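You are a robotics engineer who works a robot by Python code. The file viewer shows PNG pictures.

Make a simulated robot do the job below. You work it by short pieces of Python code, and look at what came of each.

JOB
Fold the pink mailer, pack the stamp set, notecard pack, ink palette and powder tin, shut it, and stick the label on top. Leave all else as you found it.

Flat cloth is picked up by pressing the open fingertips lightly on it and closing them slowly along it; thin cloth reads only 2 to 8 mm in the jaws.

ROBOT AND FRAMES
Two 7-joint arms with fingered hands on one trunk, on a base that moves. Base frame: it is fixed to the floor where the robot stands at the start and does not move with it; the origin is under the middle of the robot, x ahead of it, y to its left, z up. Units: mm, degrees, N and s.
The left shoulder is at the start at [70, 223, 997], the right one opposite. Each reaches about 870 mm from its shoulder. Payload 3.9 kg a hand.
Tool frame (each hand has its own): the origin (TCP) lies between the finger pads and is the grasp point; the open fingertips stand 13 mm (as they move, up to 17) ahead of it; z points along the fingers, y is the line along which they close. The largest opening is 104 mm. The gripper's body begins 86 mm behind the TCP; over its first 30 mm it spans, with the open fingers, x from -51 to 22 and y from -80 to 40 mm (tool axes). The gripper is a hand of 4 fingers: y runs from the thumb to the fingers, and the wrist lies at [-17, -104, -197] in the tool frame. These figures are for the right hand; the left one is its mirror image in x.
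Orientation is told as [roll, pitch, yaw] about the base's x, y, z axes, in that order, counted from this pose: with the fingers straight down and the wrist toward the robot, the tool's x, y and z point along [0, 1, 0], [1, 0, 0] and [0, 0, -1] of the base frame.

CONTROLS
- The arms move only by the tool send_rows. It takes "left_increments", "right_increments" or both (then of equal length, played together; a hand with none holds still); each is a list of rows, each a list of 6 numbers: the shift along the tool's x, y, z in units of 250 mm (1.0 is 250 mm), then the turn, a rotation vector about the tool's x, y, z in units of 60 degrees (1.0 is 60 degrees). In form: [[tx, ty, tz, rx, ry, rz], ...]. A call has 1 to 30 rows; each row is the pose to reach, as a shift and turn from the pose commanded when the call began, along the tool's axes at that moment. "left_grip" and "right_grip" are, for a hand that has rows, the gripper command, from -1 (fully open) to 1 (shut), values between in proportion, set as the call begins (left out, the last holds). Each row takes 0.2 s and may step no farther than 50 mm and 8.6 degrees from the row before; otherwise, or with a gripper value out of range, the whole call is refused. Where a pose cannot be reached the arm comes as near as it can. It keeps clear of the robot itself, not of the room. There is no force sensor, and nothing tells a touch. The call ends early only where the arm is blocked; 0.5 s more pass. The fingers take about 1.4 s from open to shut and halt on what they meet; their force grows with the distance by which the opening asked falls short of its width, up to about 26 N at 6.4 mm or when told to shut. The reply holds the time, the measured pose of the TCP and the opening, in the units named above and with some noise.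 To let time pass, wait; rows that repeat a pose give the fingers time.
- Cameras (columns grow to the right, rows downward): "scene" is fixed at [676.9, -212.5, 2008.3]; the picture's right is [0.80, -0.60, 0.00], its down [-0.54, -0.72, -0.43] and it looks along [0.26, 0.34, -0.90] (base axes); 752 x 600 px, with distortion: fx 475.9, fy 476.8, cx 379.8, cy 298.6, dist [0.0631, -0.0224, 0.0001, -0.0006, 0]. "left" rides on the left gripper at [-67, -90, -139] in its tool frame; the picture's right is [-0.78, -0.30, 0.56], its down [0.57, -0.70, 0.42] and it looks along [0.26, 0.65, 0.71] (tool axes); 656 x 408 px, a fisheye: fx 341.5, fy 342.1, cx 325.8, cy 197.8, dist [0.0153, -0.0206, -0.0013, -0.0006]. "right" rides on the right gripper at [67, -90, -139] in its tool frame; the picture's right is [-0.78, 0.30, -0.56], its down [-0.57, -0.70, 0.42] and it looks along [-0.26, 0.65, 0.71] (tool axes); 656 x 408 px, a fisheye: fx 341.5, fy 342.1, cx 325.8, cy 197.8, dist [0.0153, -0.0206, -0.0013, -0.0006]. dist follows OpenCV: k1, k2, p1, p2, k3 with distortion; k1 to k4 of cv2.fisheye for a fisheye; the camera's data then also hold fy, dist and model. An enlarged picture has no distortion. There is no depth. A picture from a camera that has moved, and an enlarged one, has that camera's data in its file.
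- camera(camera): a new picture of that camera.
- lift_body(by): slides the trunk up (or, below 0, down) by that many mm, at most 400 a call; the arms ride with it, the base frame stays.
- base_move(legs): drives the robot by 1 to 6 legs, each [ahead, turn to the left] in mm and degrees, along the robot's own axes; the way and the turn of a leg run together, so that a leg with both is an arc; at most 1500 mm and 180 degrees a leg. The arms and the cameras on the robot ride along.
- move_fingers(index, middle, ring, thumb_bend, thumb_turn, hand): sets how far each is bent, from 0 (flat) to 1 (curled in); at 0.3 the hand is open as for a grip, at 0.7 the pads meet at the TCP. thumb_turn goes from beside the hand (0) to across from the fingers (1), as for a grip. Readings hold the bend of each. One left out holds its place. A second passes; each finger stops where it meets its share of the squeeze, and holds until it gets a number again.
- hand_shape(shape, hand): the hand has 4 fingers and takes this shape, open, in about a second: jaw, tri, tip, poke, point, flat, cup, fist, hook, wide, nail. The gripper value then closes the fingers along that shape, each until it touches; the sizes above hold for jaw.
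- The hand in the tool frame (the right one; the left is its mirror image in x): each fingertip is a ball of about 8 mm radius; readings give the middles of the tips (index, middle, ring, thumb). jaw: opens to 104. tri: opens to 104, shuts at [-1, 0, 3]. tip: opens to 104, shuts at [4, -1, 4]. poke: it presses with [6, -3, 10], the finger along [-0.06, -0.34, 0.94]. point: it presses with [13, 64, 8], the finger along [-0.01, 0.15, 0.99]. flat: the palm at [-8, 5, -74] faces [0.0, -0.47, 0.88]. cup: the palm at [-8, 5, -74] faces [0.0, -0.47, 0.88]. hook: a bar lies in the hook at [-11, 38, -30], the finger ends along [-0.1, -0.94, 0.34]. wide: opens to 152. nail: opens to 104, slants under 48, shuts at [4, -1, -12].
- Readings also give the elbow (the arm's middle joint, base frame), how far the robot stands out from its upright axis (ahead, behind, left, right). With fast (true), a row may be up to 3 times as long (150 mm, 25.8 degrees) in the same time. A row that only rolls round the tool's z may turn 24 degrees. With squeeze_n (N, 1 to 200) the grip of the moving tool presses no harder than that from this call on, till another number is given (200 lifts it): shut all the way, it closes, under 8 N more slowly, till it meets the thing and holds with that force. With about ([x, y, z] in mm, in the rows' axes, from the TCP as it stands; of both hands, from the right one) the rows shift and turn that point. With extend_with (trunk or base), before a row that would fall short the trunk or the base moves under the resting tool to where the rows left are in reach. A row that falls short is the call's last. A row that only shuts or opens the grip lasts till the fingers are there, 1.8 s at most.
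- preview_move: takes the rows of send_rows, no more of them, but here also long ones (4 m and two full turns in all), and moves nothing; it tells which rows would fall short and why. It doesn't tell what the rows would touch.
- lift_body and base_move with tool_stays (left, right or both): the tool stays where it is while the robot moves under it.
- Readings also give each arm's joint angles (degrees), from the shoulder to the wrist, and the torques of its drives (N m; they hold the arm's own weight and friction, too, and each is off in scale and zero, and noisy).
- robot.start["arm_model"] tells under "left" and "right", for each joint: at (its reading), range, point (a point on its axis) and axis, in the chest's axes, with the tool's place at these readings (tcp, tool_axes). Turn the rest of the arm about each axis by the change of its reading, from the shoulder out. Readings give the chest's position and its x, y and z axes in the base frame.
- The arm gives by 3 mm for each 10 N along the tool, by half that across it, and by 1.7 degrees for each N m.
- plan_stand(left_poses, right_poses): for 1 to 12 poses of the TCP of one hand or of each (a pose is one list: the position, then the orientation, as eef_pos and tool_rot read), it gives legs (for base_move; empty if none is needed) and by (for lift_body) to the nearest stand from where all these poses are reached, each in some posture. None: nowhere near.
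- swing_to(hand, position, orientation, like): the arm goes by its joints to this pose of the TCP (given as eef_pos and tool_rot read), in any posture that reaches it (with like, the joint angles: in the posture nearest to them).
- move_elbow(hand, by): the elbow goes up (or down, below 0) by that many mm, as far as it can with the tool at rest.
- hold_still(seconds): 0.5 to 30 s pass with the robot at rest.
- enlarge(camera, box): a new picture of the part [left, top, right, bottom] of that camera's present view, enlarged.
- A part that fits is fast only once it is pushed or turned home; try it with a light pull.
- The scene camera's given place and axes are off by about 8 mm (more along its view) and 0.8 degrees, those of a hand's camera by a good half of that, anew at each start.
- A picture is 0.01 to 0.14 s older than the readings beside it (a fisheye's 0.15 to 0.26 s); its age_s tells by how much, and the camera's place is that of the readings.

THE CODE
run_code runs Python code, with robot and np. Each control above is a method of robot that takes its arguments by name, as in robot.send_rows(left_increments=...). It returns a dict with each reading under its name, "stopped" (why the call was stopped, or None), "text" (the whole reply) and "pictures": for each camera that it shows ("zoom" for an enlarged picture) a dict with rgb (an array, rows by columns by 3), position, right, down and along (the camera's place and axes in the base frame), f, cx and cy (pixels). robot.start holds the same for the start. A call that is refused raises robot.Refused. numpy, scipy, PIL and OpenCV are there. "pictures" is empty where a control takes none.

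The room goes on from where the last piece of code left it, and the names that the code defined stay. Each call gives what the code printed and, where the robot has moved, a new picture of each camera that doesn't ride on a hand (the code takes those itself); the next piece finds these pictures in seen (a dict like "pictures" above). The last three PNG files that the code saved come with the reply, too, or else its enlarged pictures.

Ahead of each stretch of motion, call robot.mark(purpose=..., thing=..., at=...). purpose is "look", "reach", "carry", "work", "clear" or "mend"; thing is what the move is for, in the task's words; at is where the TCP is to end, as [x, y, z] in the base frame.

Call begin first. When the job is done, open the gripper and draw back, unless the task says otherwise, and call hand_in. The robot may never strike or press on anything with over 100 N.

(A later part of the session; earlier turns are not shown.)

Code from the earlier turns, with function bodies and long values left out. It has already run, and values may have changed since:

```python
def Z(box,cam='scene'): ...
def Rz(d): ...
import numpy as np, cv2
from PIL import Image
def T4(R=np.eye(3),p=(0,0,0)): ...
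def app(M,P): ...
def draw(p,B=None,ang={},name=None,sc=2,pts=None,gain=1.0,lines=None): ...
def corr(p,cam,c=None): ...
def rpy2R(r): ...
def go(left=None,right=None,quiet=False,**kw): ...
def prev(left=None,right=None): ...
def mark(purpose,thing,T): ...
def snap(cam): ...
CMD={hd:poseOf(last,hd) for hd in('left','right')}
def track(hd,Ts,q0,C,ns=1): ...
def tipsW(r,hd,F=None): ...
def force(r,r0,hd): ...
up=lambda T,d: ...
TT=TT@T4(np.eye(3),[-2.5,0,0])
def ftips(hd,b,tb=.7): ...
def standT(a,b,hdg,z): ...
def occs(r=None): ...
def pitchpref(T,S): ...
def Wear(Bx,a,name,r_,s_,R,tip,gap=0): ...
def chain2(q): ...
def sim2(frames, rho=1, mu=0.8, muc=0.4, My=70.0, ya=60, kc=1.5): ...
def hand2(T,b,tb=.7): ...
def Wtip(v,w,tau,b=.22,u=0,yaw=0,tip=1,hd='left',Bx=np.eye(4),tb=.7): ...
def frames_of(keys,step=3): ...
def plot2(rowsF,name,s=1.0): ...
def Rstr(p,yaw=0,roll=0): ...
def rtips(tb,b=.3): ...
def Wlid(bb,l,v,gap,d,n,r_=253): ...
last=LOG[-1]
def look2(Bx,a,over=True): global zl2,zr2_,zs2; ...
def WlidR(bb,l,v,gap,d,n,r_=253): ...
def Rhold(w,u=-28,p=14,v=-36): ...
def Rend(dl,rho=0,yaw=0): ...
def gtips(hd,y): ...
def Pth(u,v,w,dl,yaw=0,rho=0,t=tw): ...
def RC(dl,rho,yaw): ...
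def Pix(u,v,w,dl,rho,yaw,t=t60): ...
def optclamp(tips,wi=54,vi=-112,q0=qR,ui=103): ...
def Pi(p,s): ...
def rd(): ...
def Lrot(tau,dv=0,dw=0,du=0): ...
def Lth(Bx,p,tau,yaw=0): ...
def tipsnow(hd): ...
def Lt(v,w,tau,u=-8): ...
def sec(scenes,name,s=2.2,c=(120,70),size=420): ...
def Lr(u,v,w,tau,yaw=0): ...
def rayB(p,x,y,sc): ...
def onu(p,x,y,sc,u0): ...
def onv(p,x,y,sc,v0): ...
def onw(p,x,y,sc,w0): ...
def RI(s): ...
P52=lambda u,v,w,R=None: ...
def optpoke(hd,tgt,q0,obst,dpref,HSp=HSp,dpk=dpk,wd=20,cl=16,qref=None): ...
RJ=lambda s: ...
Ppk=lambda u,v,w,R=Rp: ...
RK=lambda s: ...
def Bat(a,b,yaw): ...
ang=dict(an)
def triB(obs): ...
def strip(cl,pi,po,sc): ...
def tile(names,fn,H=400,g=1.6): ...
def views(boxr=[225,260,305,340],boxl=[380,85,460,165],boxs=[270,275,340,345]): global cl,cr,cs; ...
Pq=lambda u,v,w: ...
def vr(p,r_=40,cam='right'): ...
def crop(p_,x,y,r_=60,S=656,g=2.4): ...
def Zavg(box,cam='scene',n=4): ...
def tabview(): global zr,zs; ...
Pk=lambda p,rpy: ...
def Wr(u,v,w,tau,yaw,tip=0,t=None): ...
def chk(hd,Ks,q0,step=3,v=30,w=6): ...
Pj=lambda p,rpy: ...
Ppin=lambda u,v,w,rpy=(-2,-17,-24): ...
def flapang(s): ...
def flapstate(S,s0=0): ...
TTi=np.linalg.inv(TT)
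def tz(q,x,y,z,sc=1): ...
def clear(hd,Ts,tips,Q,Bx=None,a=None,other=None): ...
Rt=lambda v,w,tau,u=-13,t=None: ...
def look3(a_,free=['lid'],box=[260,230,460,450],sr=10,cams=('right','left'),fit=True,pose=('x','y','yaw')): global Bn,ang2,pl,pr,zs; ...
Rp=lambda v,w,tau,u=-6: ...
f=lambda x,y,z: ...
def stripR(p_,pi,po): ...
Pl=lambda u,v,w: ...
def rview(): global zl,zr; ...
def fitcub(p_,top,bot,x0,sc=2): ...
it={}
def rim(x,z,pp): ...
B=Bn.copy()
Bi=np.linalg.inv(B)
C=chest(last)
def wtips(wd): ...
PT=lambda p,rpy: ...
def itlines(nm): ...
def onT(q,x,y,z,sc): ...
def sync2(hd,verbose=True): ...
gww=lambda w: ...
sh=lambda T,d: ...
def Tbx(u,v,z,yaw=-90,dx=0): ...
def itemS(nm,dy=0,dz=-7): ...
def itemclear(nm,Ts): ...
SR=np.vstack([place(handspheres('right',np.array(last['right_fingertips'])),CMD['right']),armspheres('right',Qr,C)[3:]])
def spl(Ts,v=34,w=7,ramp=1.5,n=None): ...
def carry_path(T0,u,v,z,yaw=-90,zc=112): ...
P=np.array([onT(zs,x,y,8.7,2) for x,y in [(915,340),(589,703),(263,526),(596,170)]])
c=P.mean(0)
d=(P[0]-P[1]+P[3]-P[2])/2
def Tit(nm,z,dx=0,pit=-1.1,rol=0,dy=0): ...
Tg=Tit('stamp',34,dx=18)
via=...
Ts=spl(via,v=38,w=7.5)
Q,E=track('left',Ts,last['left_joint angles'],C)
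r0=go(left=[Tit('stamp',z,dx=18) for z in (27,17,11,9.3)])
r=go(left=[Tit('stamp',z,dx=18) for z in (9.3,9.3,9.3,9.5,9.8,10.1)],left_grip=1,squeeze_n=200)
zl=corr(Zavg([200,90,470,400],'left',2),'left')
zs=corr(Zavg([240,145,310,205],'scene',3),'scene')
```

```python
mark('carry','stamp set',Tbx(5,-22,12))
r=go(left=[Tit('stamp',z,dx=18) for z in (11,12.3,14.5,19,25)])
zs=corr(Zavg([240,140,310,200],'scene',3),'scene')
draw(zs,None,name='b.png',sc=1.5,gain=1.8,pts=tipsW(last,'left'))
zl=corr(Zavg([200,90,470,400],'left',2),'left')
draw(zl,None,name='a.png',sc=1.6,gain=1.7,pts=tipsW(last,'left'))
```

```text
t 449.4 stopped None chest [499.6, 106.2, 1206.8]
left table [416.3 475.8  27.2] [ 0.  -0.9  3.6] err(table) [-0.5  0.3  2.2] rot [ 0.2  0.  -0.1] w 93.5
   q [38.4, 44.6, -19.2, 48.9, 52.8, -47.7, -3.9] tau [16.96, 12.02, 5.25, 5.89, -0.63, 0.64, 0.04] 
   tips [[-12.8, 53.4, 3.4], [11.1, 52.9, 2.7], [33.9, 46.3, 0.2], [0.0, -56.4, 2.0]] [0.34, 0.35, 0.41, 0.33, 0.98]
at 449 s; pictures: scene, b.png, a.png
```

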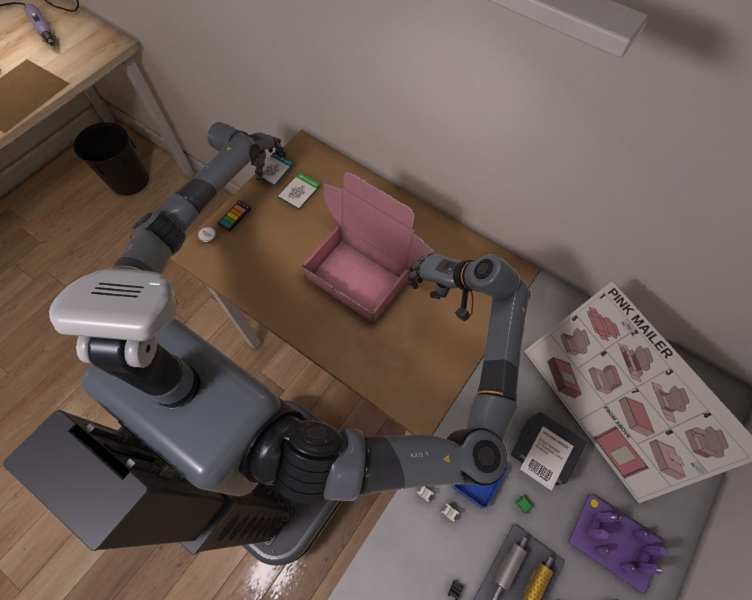

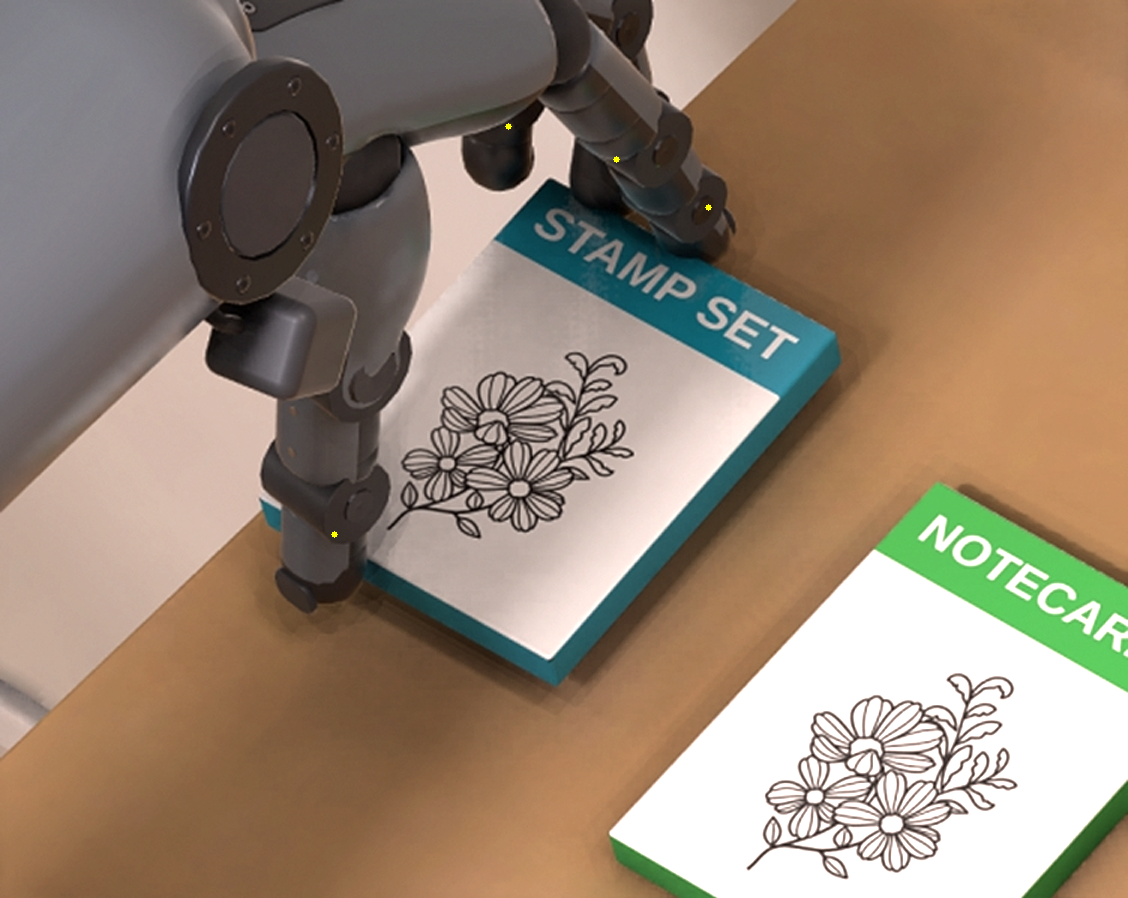

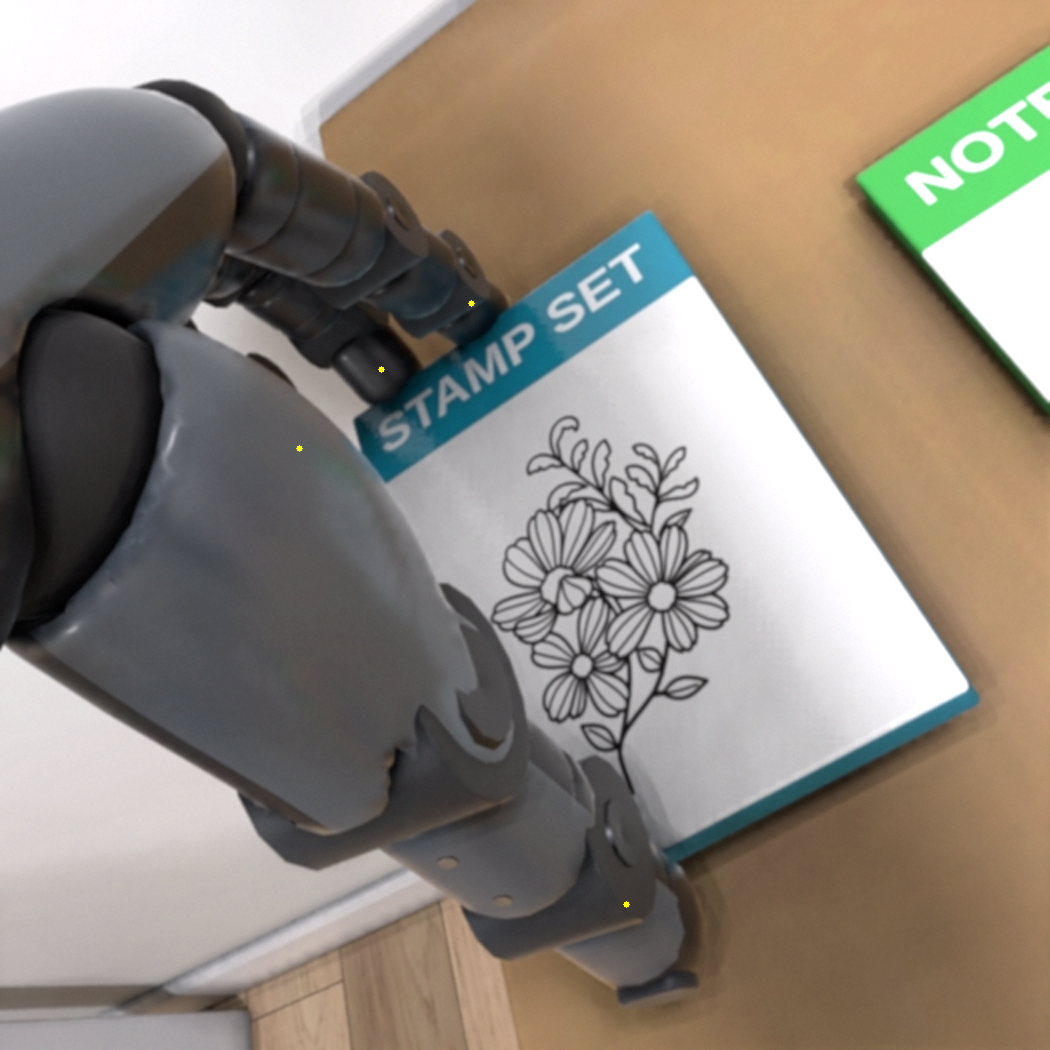

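```python
import time
def shiftpx(a,b,box):
    x0,y0,x1,y1=box;A=a['rgb'][y0:y1,x0:x1].mean(2).astype(np.float32);Bq=b['rgb'][y0:y1,x0:x1].mean(2).astype(np.float32)
    return np.round(cv2.phaseCorrelate(A,Bq,cv2.createHanningWindow(A.shape[::-1],cv2.CV_32F))[0],2)
r1=robot.enlarge(camera='left',box=[200,90,470,400]);z1=r1['pictures']['zoom']
time.sleep(1.0)
r2=robot.enlarge(camera='left',box=[200,90,470,400]);z2=r2['pictures']['zoom']
print(r1.get('t'),r2.get('t'),r1.get('left_gripper_width'),r2.get('left_gripper_width'),r2.get('left_fingertips'))
print(shiftpx(zl,z1,(290,240,480,470)),shiftpx(z1,z2,(290,240,480,470)))
```

```text
None None None None None
[ 0. -0.] [0. 0.]
at 449 s; pictures: 927_zoom.png, 928_zoom.png
```

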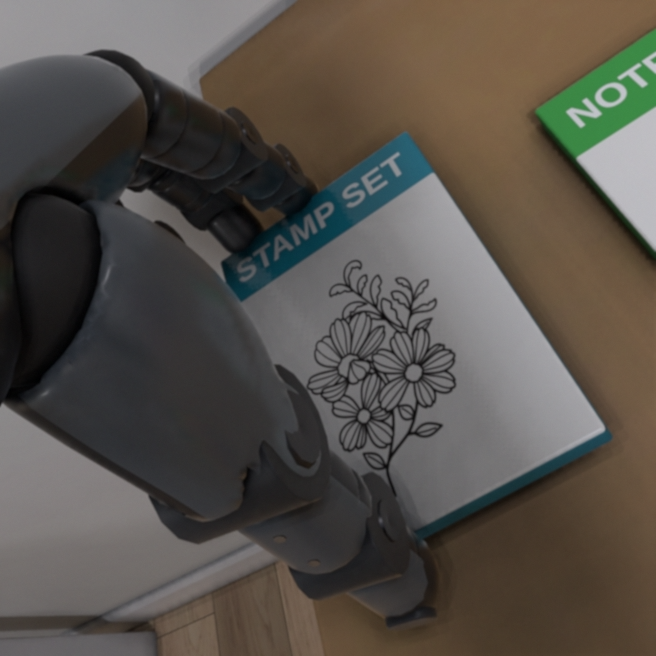

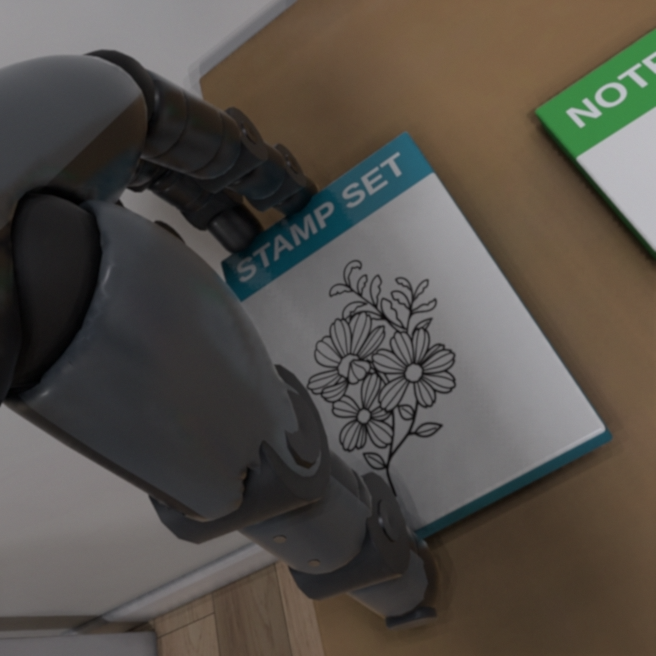

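```python
def Tbx(u,v,z,yaw=-90,dx=0,pit=-1.1): return B@T4(Rz(yaw),[u,v,z])@T4(rpy2R([0,pit,0]))@T4(np.eye(3),[dx,0,0])
def itemS(nm,dx=-17,dy=-2.5,dz=7):
    x=it[nm]
    if nm=='tin': P=[[x[2]*np.cos(a)+dx,x[2]*np.sin(a)+dy,dz,5] for a in np.linspace(0,6.28,12)]
    else: P=[[i*x[4]/2+dx,j*x[3]/2+dy,dz,5] for i in (-1,-.5,0,.5,1) for j in (-1,-.5,0,.5,1)]
    return np.array(P,float)
T0=CMD['left']
via=[T0,PT([385,435,38],[0,-1.1,-4]),PT([310,355,52],[0,-1.1,-22]),PT([268,280,85],[0,-1.1,-40]),PT([262,215,106],[0,-1.1,-57]),Tbx(8,30,106,-87),Tbx(12,-17,78),Tbx(12,-20,22)]
Tc=spl(via,v=34,w=7.2,ramp=2);print(len(Tc));print(np.round([app(TTi,T[:3,3]) for T in Tc]).tolist())
Q,E=track('left',Tc,last['left_joint angles'],C);print(Q[-1].round(),E.max(0))
clear('left',Tc,np.array(last['left_fingertips']),Q,other=SR);itemclear('stamp',Tc)
k=[i for i,T in enumerate(Tc) if app(TTi,T[:3,3])[2]<=56 and i<10][-1]+1;print(k)
r=go(left=Tc[:k])
z3=Z([200,90,470,400],'left');print(shiftpx(z2,z3,(290,240,480,470)))
Image.fromarray(np.clip(np.hstack([z2['rgb'],z3['rgb']])*1.7,0,255).astype(np.uint8)).save('a.png')
```

```text
21
[[412.0, 469.0, 27.0], [398.0, 451.0, 34.0], [377.0, 426.0, 40.0], [355.0, 403.0, 44.0], [332.0, 381.0, 47.0], [311.0, 356.0, 52.0], [293.0, 331.0, 61.0], [277.0, 305.0, 74.0], [268.0, 278.0, 86.0], [264.0, 252.0, 97.0], [262.0, 226.0, 105.0], [262.0, 197.0, 106.0], [262.0, 166.0, 107.0], [263.0, 134.0, 107.0], [263.0, 101.0, 108.0], [264.0, 69.0, 108.0], [266.0, 37.0, 104.0], [268.0, 10.0, 87.0], [268.0, 3.0, 56.0], [268.0, 3.0, 32.0], [268.0, 3.0, 24.0]]
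[ 38.  31. -41.  89.  76. -70. -49.] 0.00010115499112815313
left box 11 ('base', 20, 3) table 13 clutter 449 other 103 jm 34
item [(9, 'base', 20), (17, 'base', 19), (19, 'rL', 14), (20, 'iL', 13)]
6
t 451.1 stopped None chest [500.1, 106.4, 1207.0]
left table [311.3 357.8  50.7] [ -0.1  -0.9 -21.6] err(table) [ 0.5  1.7 -1. ] rot [ 0.2 -0.1 -0.1] w 90.9
   q [12.2, 54.6, -12.9, 95.1, 60.8, -56.3, -7.9] tau [12.45, 10.29, 8.39, 5.27, -0.62, 0.66, 0.03] 
   tips [[-12.8, 53.4, 3.4], [11.1, 52.9, 2.7], [34.7, 45.0, 0.0], [0.0, -56.4, 2.0]] [0.34, 0.35, 0.41, 0.34, 0.98]
[ 0.  -0.8]
at 451 s; pictures: scene, a.png
```

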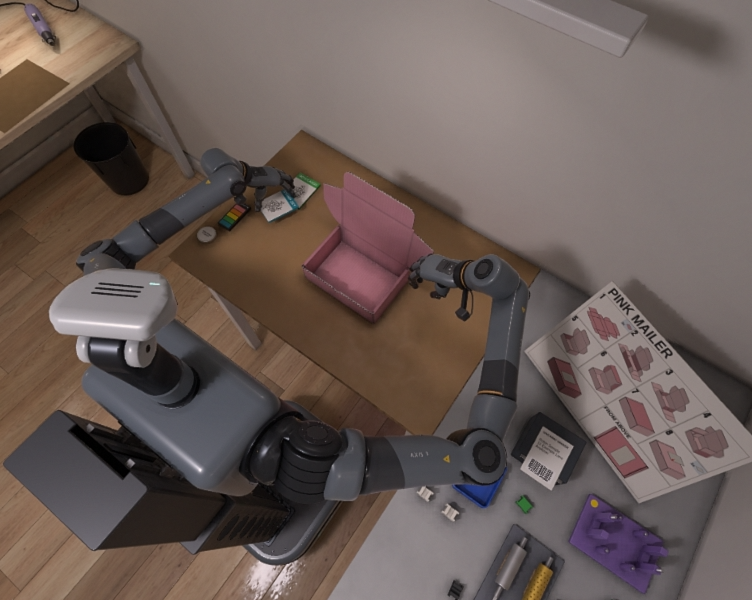

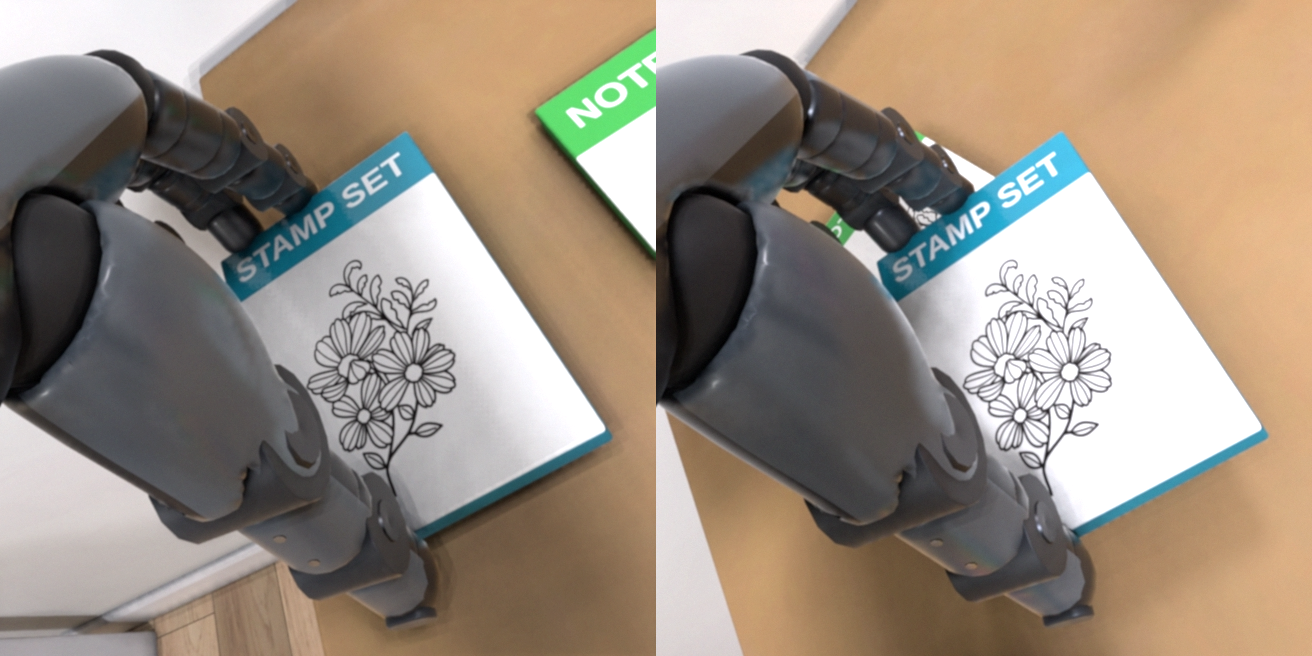

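```python
via=[CMD['left'],PT([268,280,85],[0,-1.1,-40]),PT([262,215,106],[0,-1.1,-57]),Tbx(8,30,106,-87),Tbx(12,-17,78),Tbx(12,-20,18)]
Tc=spl(via,v=34,w=7.2,ramp=2)+[Tbx(12,-20,13),Tbx(12,-20,11.3)]
r=go(left=Tc)
print(tipsW(r,'left',B).round(1))
zs=corr(Zavg([290,215,430,335],'scene',3),'scene')
draw(zs,B,ang,name='a.png',sc=1.4,gain=1.5)
pl=corr(snap('left'),'left');draw(pl,None,name='b.png',sc=1.8,gain=1.5)
```

```text
t 455.0 stopped None chest [496.9, 105.4, 1206.7]
left table [268.9   3.9  15.2] [  0.1  -1.  -90.3] err(table) [0.5 1.3 2.2] rot [ 0.1  0.1 -0.3] w 95.4
   q [37.6, 30.8, -41.7, 88.3, 75.5, -69.7, -49.1] tau [13.13, 2.59, 5.26, 4.47, -0.37, 0.44, -0.09] 
   tips [[-11.8, 53.2, 5.0], [11.5, 51.8, 4.4], [34.7, 45.0, 0.0], [-0.3, -58.5, 1.2]] [0.34, 0.36, 0.41, 0.32, 0.98]
[[  1.  -72.1   9.4]
 [ 24.3 -70.5  10. ]
 [ 47.4 -63.6  14.3]
 [ 11.9  39.7  11.3]]
at 455 s; pictures: scene, a.png, b.png
```

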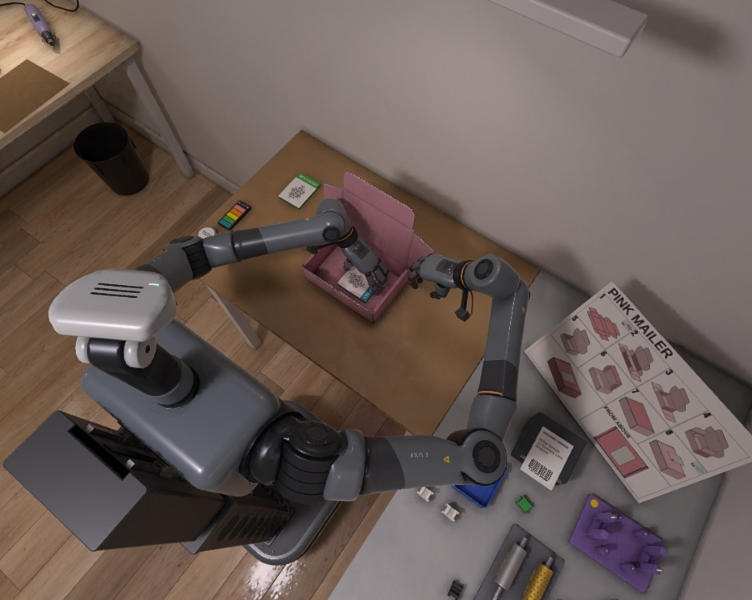

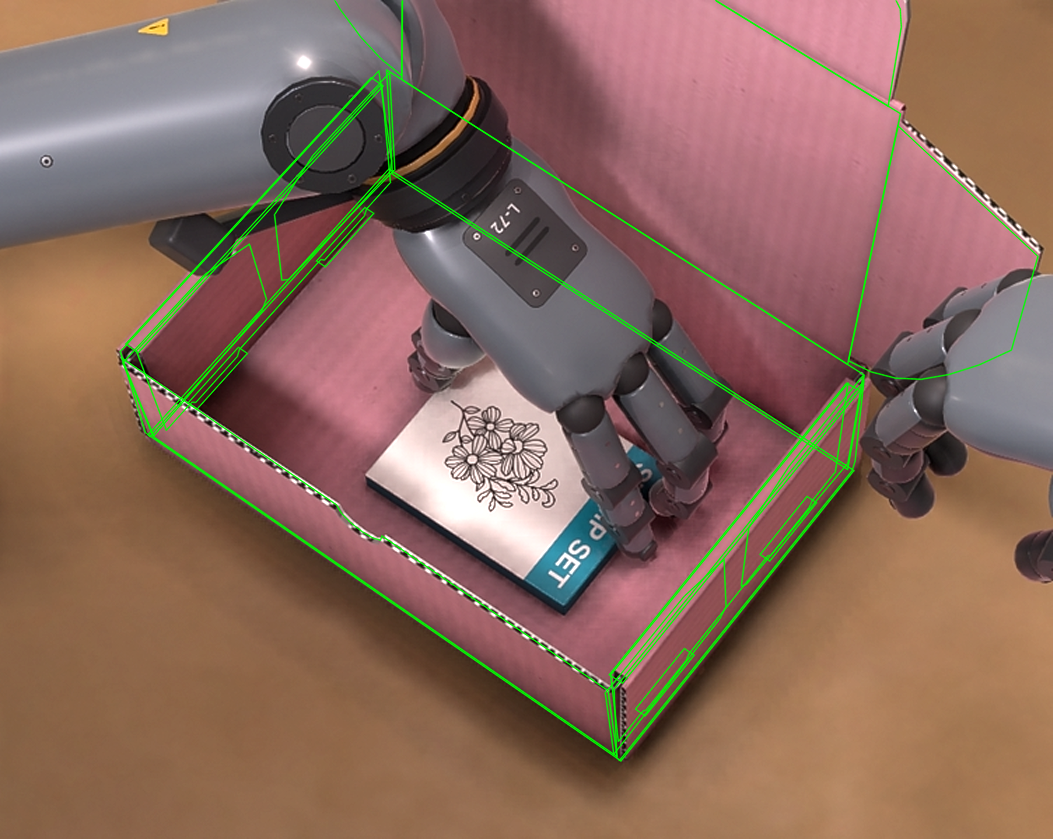

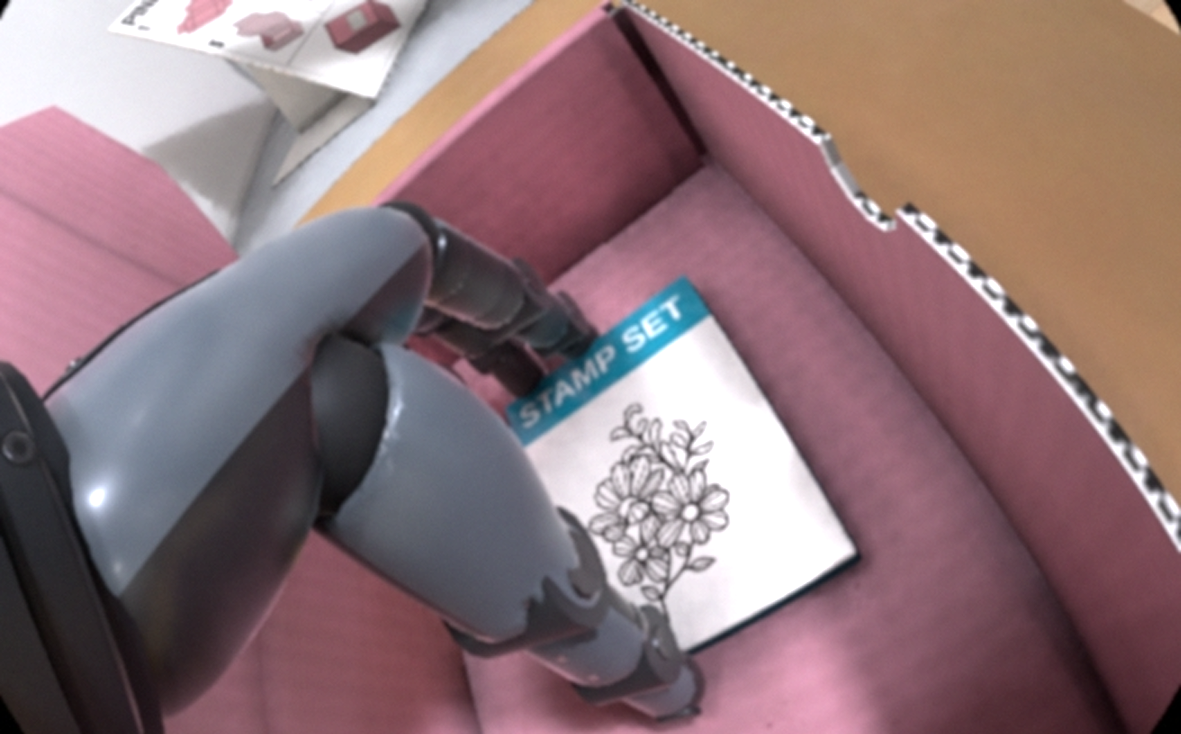

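```python
T0=CMD['left']
via=[up(T0,2.5),Tbx(11,-15,78),Tbx(6,28,108,-87),PT([256,215,108],[0,-1.1,-52]),PT([310,315,72],[0,-1.1,-18]),Tit('cards',44,dx=17,dy=-10),Tit('cards',32,dx=20)]
Ts=[T0,up(T0,1)]+spl(via,v=38,w=7.5);print(len(Ts))
Q,E=track('left',Ts,last['left_joint angles'],C);print(Q[-1].round(),E.max(0))
o=clear('left',Ts[3:],wtips(125),Q[3:],other=SR);o2=clear('left',Ts[:3],wtips(125),Q[:3],other=SR)
if o[0]>4:
    mark('clear','stamp set',Tbx(6,28,108,-87))
    k=[i for i,T in enumerate(Ts) if app(Bi,T[:3,3])[2]>95][0]+1
    mark('reach','notecard pack',Tit('cards',9,dx=20))
    r=go(left=Ts,left_grip=gww(125))
    zl=corr(Zavg([230,90,490,390],'left',2),'left')
    draw(zl,None,name='a.png',sc=1.7,gain=1.3,lines=itlines('cards'),pts=tipsW(last,'left'))
    print(tipsW(r,'left',TT).round(1))
    zs=corr(Zavg([290,215,430,335],'scene',3),'scene');draw(zs,B,ang,name='b.png',sc=1.2,gain=1.5)
```

```text
20
[ 29.  43. -22.  72.  40. -53.  16.] 1.7114312018378924e-05
left box 11 ('fL', 7, 2) table 28 clutter 439 other 99 jm 30
left box 7 ('base', 0, 3) table 9 clutter 434 other 133 jm 44
t 460.5 stopped None chest [496.9, 106.1, 1207.0]
left table [403.4 371.6  30.5] [ 0.1 -1.1  2.3] err(table) [ 0.2  1.3 -1.5] rot [ 0.   0.1 -0.1] w 124.2
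   q [28.7, 42.8, -20.9, 72.4, 39.0, -53.2, 15.9] tau [15.18, 9.87, 6.66, 6.68, -0.99, 0.86, 0.13] 
   tips [[-11.8, 68.8, -3.3], [10.7, 71.2, -2.4], [36.0, 69.6, -5.6], [-0.2, -70.3, -4.3]] [0.25, 0.24, 0.23, 0.0, 0.97]
[[472.6 362.5  35.1]
 [474.1 385.   34.3]
 [471.4 410.2  37.5]
 [333.1 368.6  33.4]]
at 461 s; pictures: scene, a.png, b.png
```

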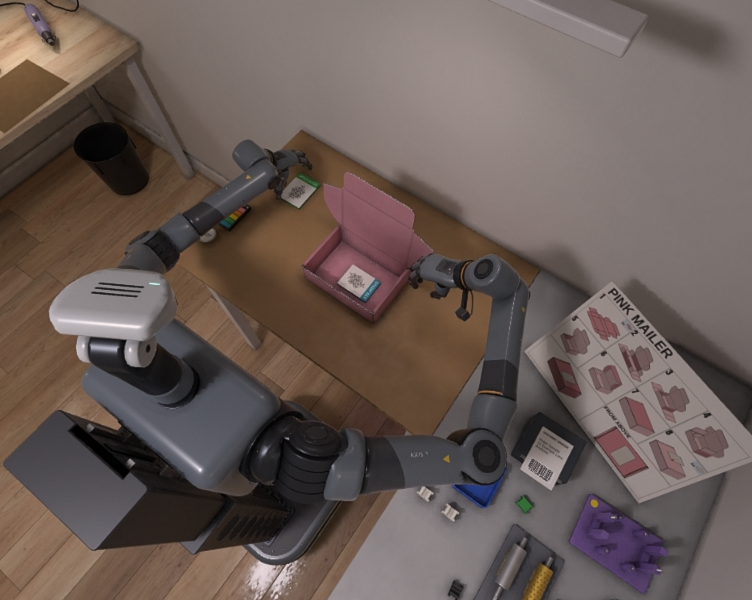

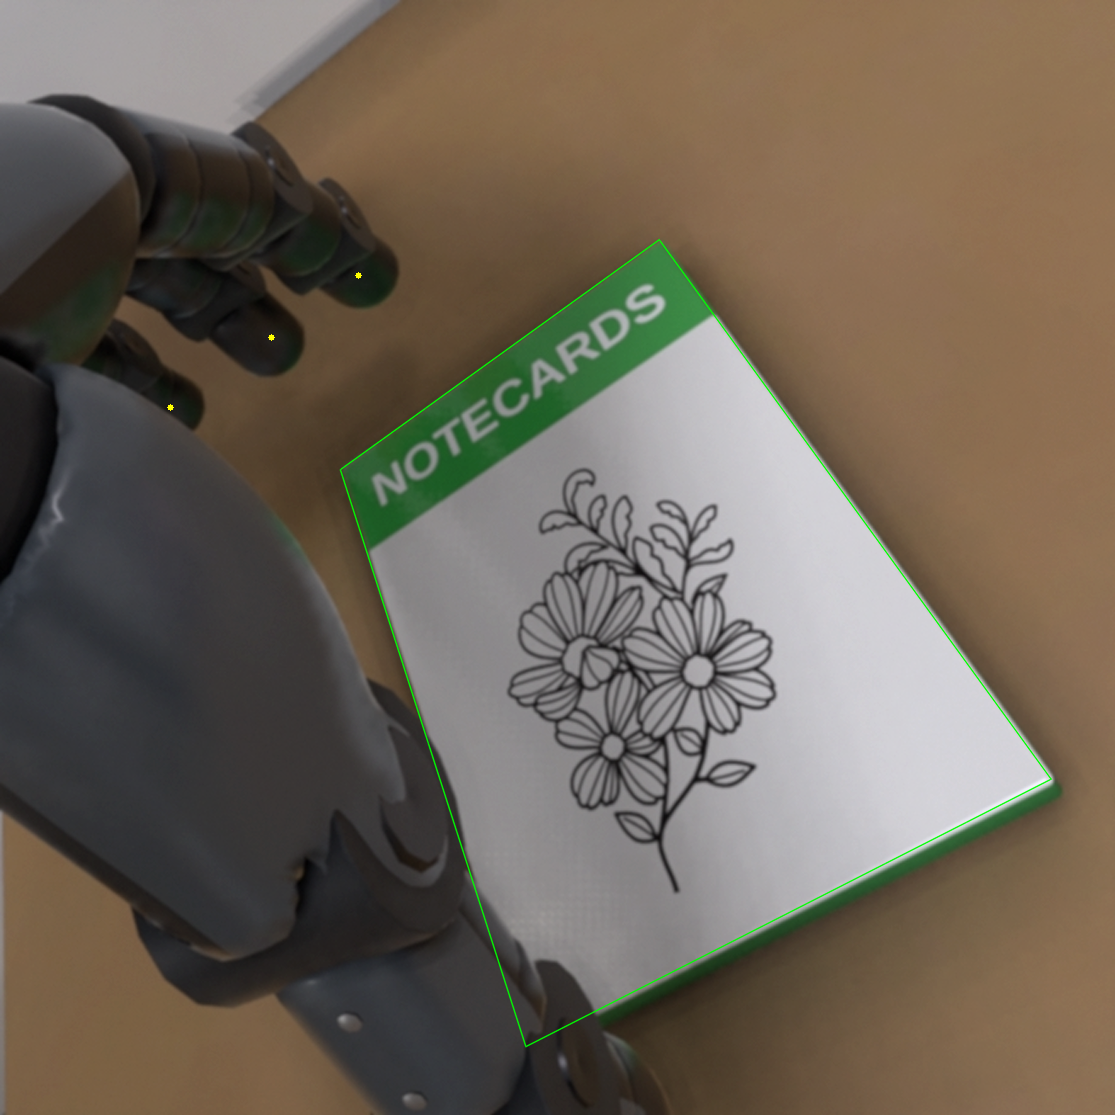

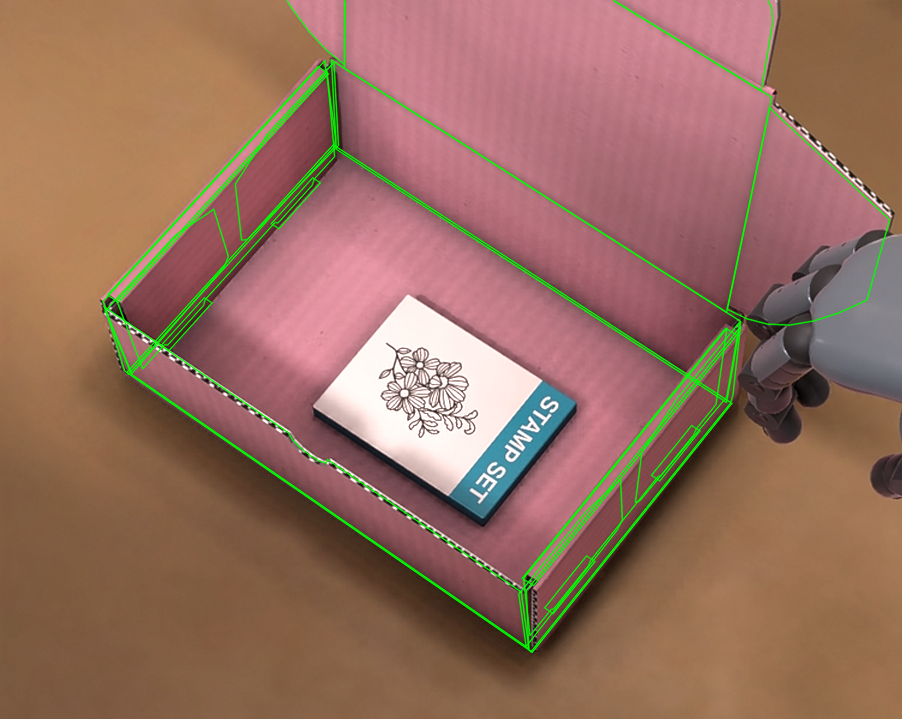

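```python
it['cards'][0]-=.5
r0=go(left=[Tit('cards',z,dx=19.5) for z in (25,15.5,10,8.2)])
print(tipsW(r0,'left',TT).round(1))
r=go(left=[Tit('cards',z,dx=19.5) for z in (8.2,8.2,8.2,8.3,8.6)],left_grip=1,squeeze_n=200)
print(tipsW(r,'left',TT).round(1),force(r,r0,'left').round(1))
z1=corr(Zavg([200,80,490,400],'left',2),'left')
draw(z1,None,name='a.png',sc=1.6,gain=1.4,lines=itlines('cards'),pts=tipsW(last,'left'))
```

```text
t 461.6 stopped None chest [497.1, 106.2, 1206.9]
left table [401.  370.8  10. ] [ 0.2 -1.1  2.3] err(table) [-1.8  1.1  1.8] rot [ 0.   0.2 -0.1] w 124.2
   q [28.0, 41.4, -21.7, 70.2, 37.9, -50.5, 15.7] tau [15.32, 9.41, 6.56, 6.72, -0.96, 0.83, 0.06] 
   tips [[-11.8, 68.8, -3.3], [10.7, 71.2, -2.4], [36.0, 69.6, -5.6], [-0.2, -70.3, -4.3]] [0.25, 0.24, 0.23, 0.0, 0.97]
[[470.1 361.7  14.6]
 [471.7 384.3  13.8]
 [469.  409.5  17.1]
 [330.7 367.9  12.9]]
t 463.6 stopped None chest [497.4, 105.3, 1206.0]
left table [401.5 371.3  12.2] [ 0.  -1.1  2.3] err(table) [-1.3  1.6  3.6] rot [-0.   0.  -0.1] w 97.5
   q [28.3, 41.4, -21.7, 70.1, 38.1, -51.0, 15.7] tau [13.3, 8.64, 4.36, 4.37, -0.59, 0.48, -0.06] 
   tips [[-12.3, 58.0, 2.4], [10.7, 59.8, 4.1], [34.5, 54.6, 0.5], [0.9, -60.5, 0.6]] [0.31, 0.3, 0.34, 0.3, 0.99]
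[[459.9 361.3  10.9]
 [460.9 384.4   9.2]
 [454.7 407.9  12.7]
 [341.  369.8  10.4]] [-2.8 -0.7  7.8]
at 464 s; pictures: scene, a.png
```

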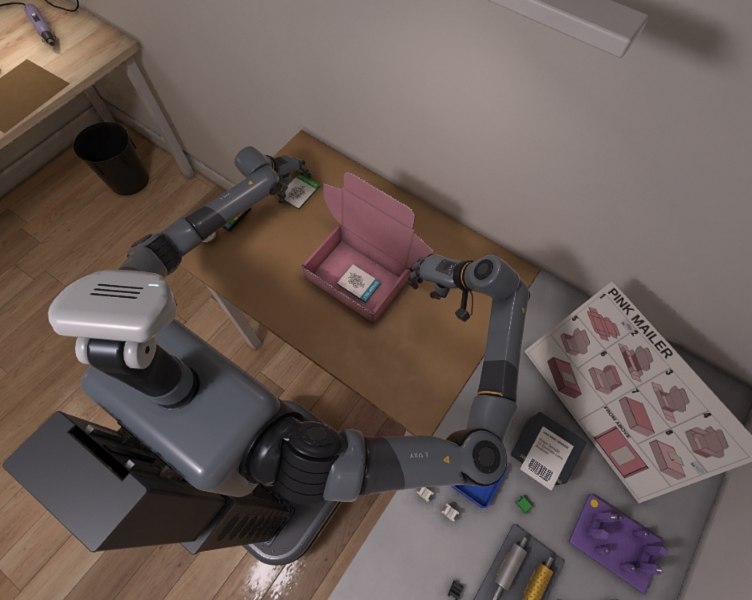

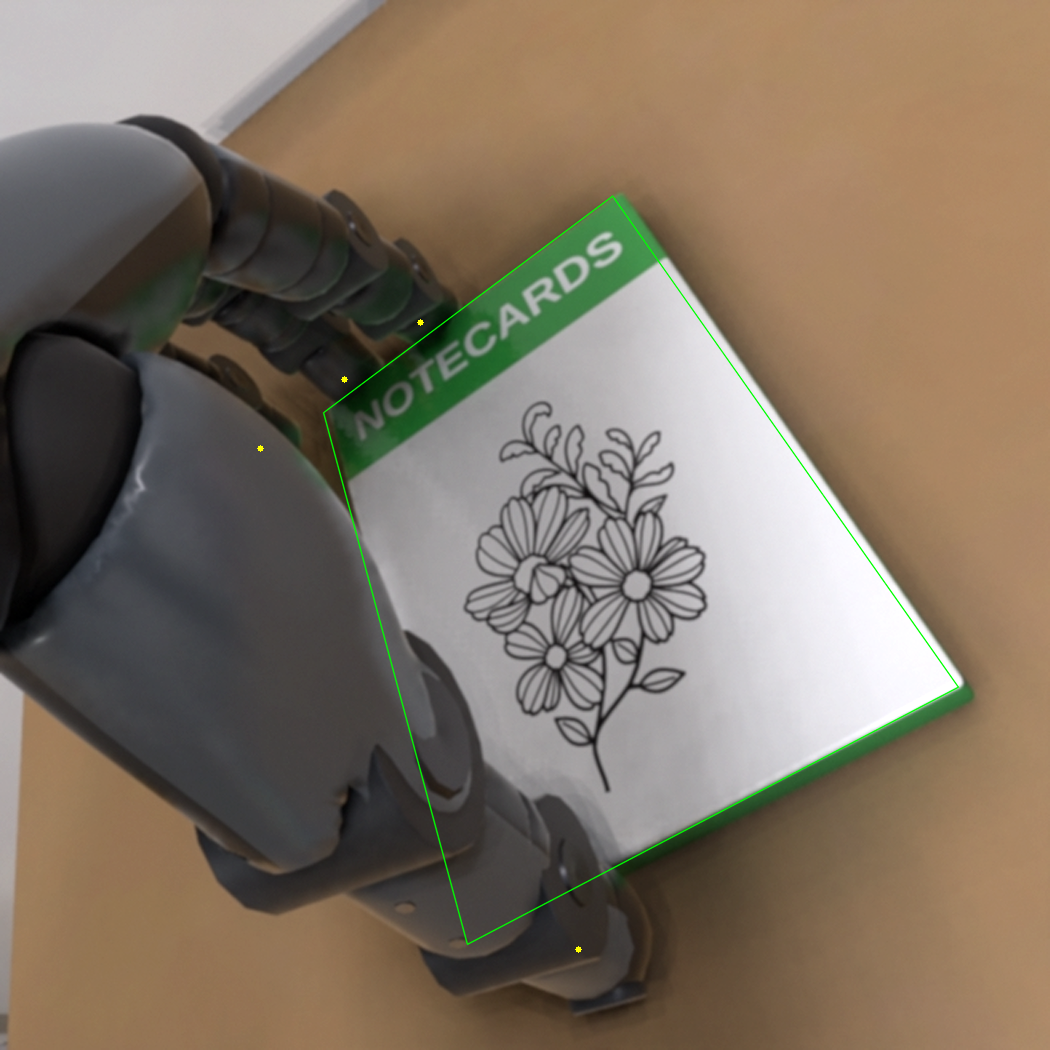

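```python
mark('carry','notecard pack',Tbx(14,-20,20))
r=go(left=[Tit('cards',z,dx=19.5) for z in (9.6,10.8,12.3,14.5,19,25)])
z2=Z([200,80,490,400],'left');print(shiftpx(z1,z2,(270,240,460,470)))
Image.fromarray(np.clip(np.hstack([z1['rgb'],z2['rgb']])*1.5,0,255).astype(np.uint8)).save('a.png')
zs=corr(Zavg([255,155,335,220],'scene',2),'scene');draw(zs,None,name='b.png',sc=1.3,gain=1.6)
```

```text
t 465.2 stopped None chest [498.2, 104.4, 1207.6]
left table [401.5 369.3  24.9] [ 0.1 -1.1  2.3] err(table) [-1.3 -0.4 -0.1] rot [ 0.   0.1 -0.1] w 98.4
   q [28.0, 42.4, -21.0, 72.6, 38.1, -52.7, 16.4] tau [15.27, 10.49, 6.96, 6.93, -0.8, 0.79, 0.05] 
   tips [[-12.1, 58.9, 1.7], [11.1, 58.7, 5.2], [34.5, 54.6, 0.5], [-0.8, -58.8, 0.9]] [0.31, 0.3, 0.34, 0.39, 0.97]
[ 5.6 -1.8]
at 465 s; pictures: scene, a.png, b.png
```

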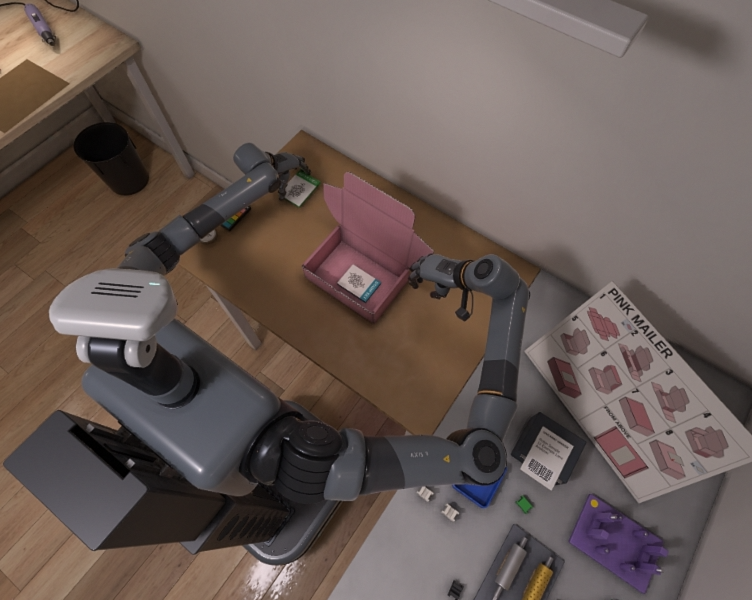

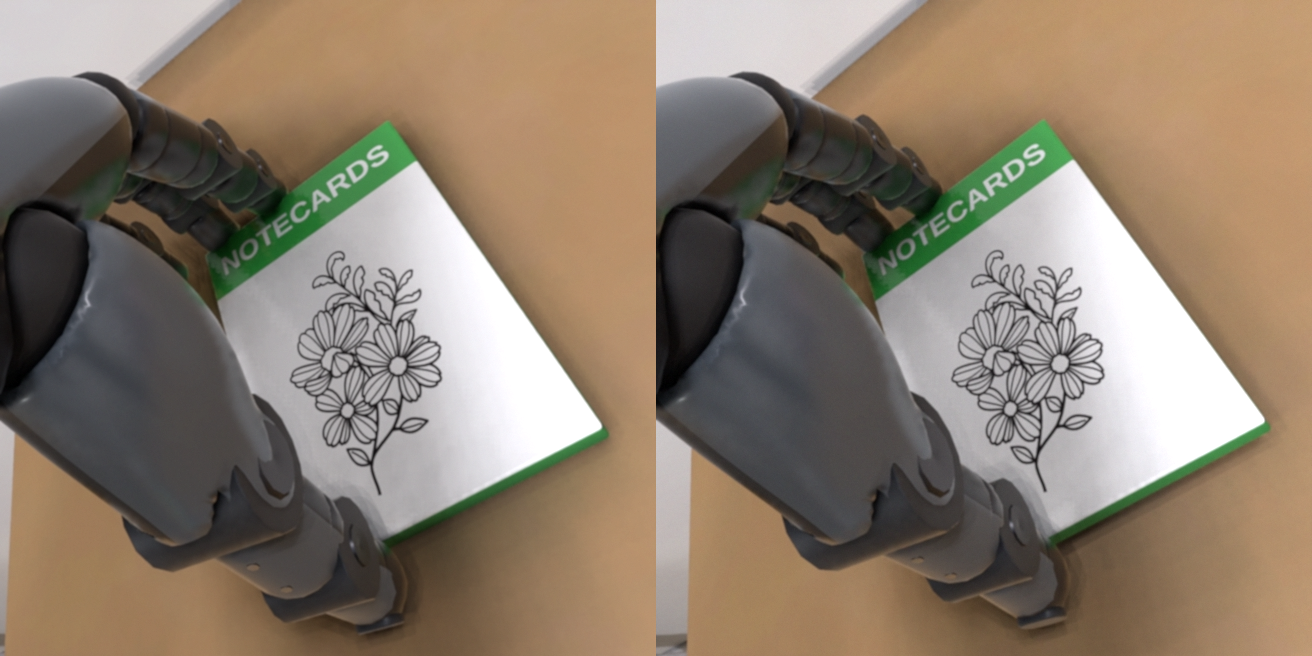

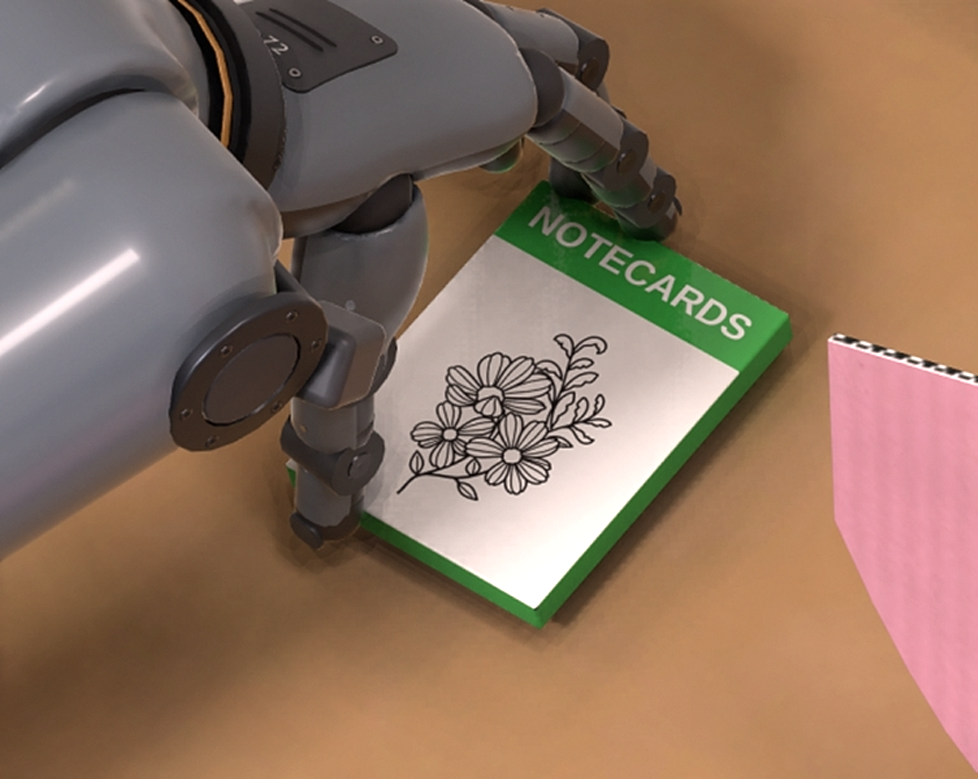

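```python
zs=corr(Zavg([290,215,430,335],'scene',2),'scene')
P=app(Bi@TT,np.array([onT(zs,x,y,10.3,1.2) for x,y in [(409,295),(576,404),(484,514),(314,405)]]));print(P.round(1),P.mean(0).round(1))
T0=CMD['left']
via=[T0,PT([360,345,45],[0,-1.1,-8]),PT([285,285,82],[0,-1.1,-33]),PT([262,215,106],[0,-1.1,-57]),Tbx(10,30,106,-87),Tbx(14,-17,80),Tbx(14,-20,27)]
Tc=spl(via,v=34,w=7.2,ramp=2)+[Tbx(14,-20,22),Tbx(14,-20,20)];print(len(Tc))
Q,E=track('left',Tc,last['left_joint angles'],C);print(Q[-1].round(),E.max(0))
o=clear('left',Tc,np.array(last['left_fingertips']),Q,other=SR);itemclear('cards',Tc[:-3])
if o[0]>6 and abs(P.mean(0)[0]+5)<6 and abs(P.mean(0)[1]+17)<6:
    r=go(left=Tc)
    zs=corr(Zavg([290,215,430,335],'scene',2),'scene');draw(zs,B,ang,name='a.png',sc=1.3,gain=1.5)
    pl=corr(snap('left'),'left');draw(pl,None,name='b.png',sc=1.6,gain=1.4)
```

```text
[[ 30.5  34.5   8.6]
 [ 31.  -64.    8.6]
 [-39.7 -63.7   8.6]
 [-42.3  34.2   8.6]] [ -5.2 -14.7   8.6]
21
[ 39.  31. -42.  88.  77. -70. -49.] 7.131691163874784e-06
left box 8 ('base', 20, 1) table 10 clutter 446 other 105 jm 34
item [(20, 'iL', 12), (20, 'iL', 13), (20, 'rL', 9), (20, 'rL', 10)]
t 469.8 stopped None chest [497.5, 105.0, 1208.0]
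left table [269.2   2.4  24.9] [  0.4  -1.4 -90.5] err(table) [-1.2 -0.3  3.2] rot [-0.3  0.4 -0.1] w 0.4
   q [38.4, 31.3, -41.6, 88.7, 76.5, -69.9, -48.9] tau [11.34, 2.82, 4.53, 4.23, -0.43, 0.06, -0.02] 
   tips [[-7.1, 7.0, 3.0], [11.3, 3.5, 4.5], [30.7, 4.2, -0.3], [0.9, 0.2, 0.9]] [0.71, 0.71, 0.71, 0.7, 1.0]
at 470 s; pictures: scene, a.png, b.png
```

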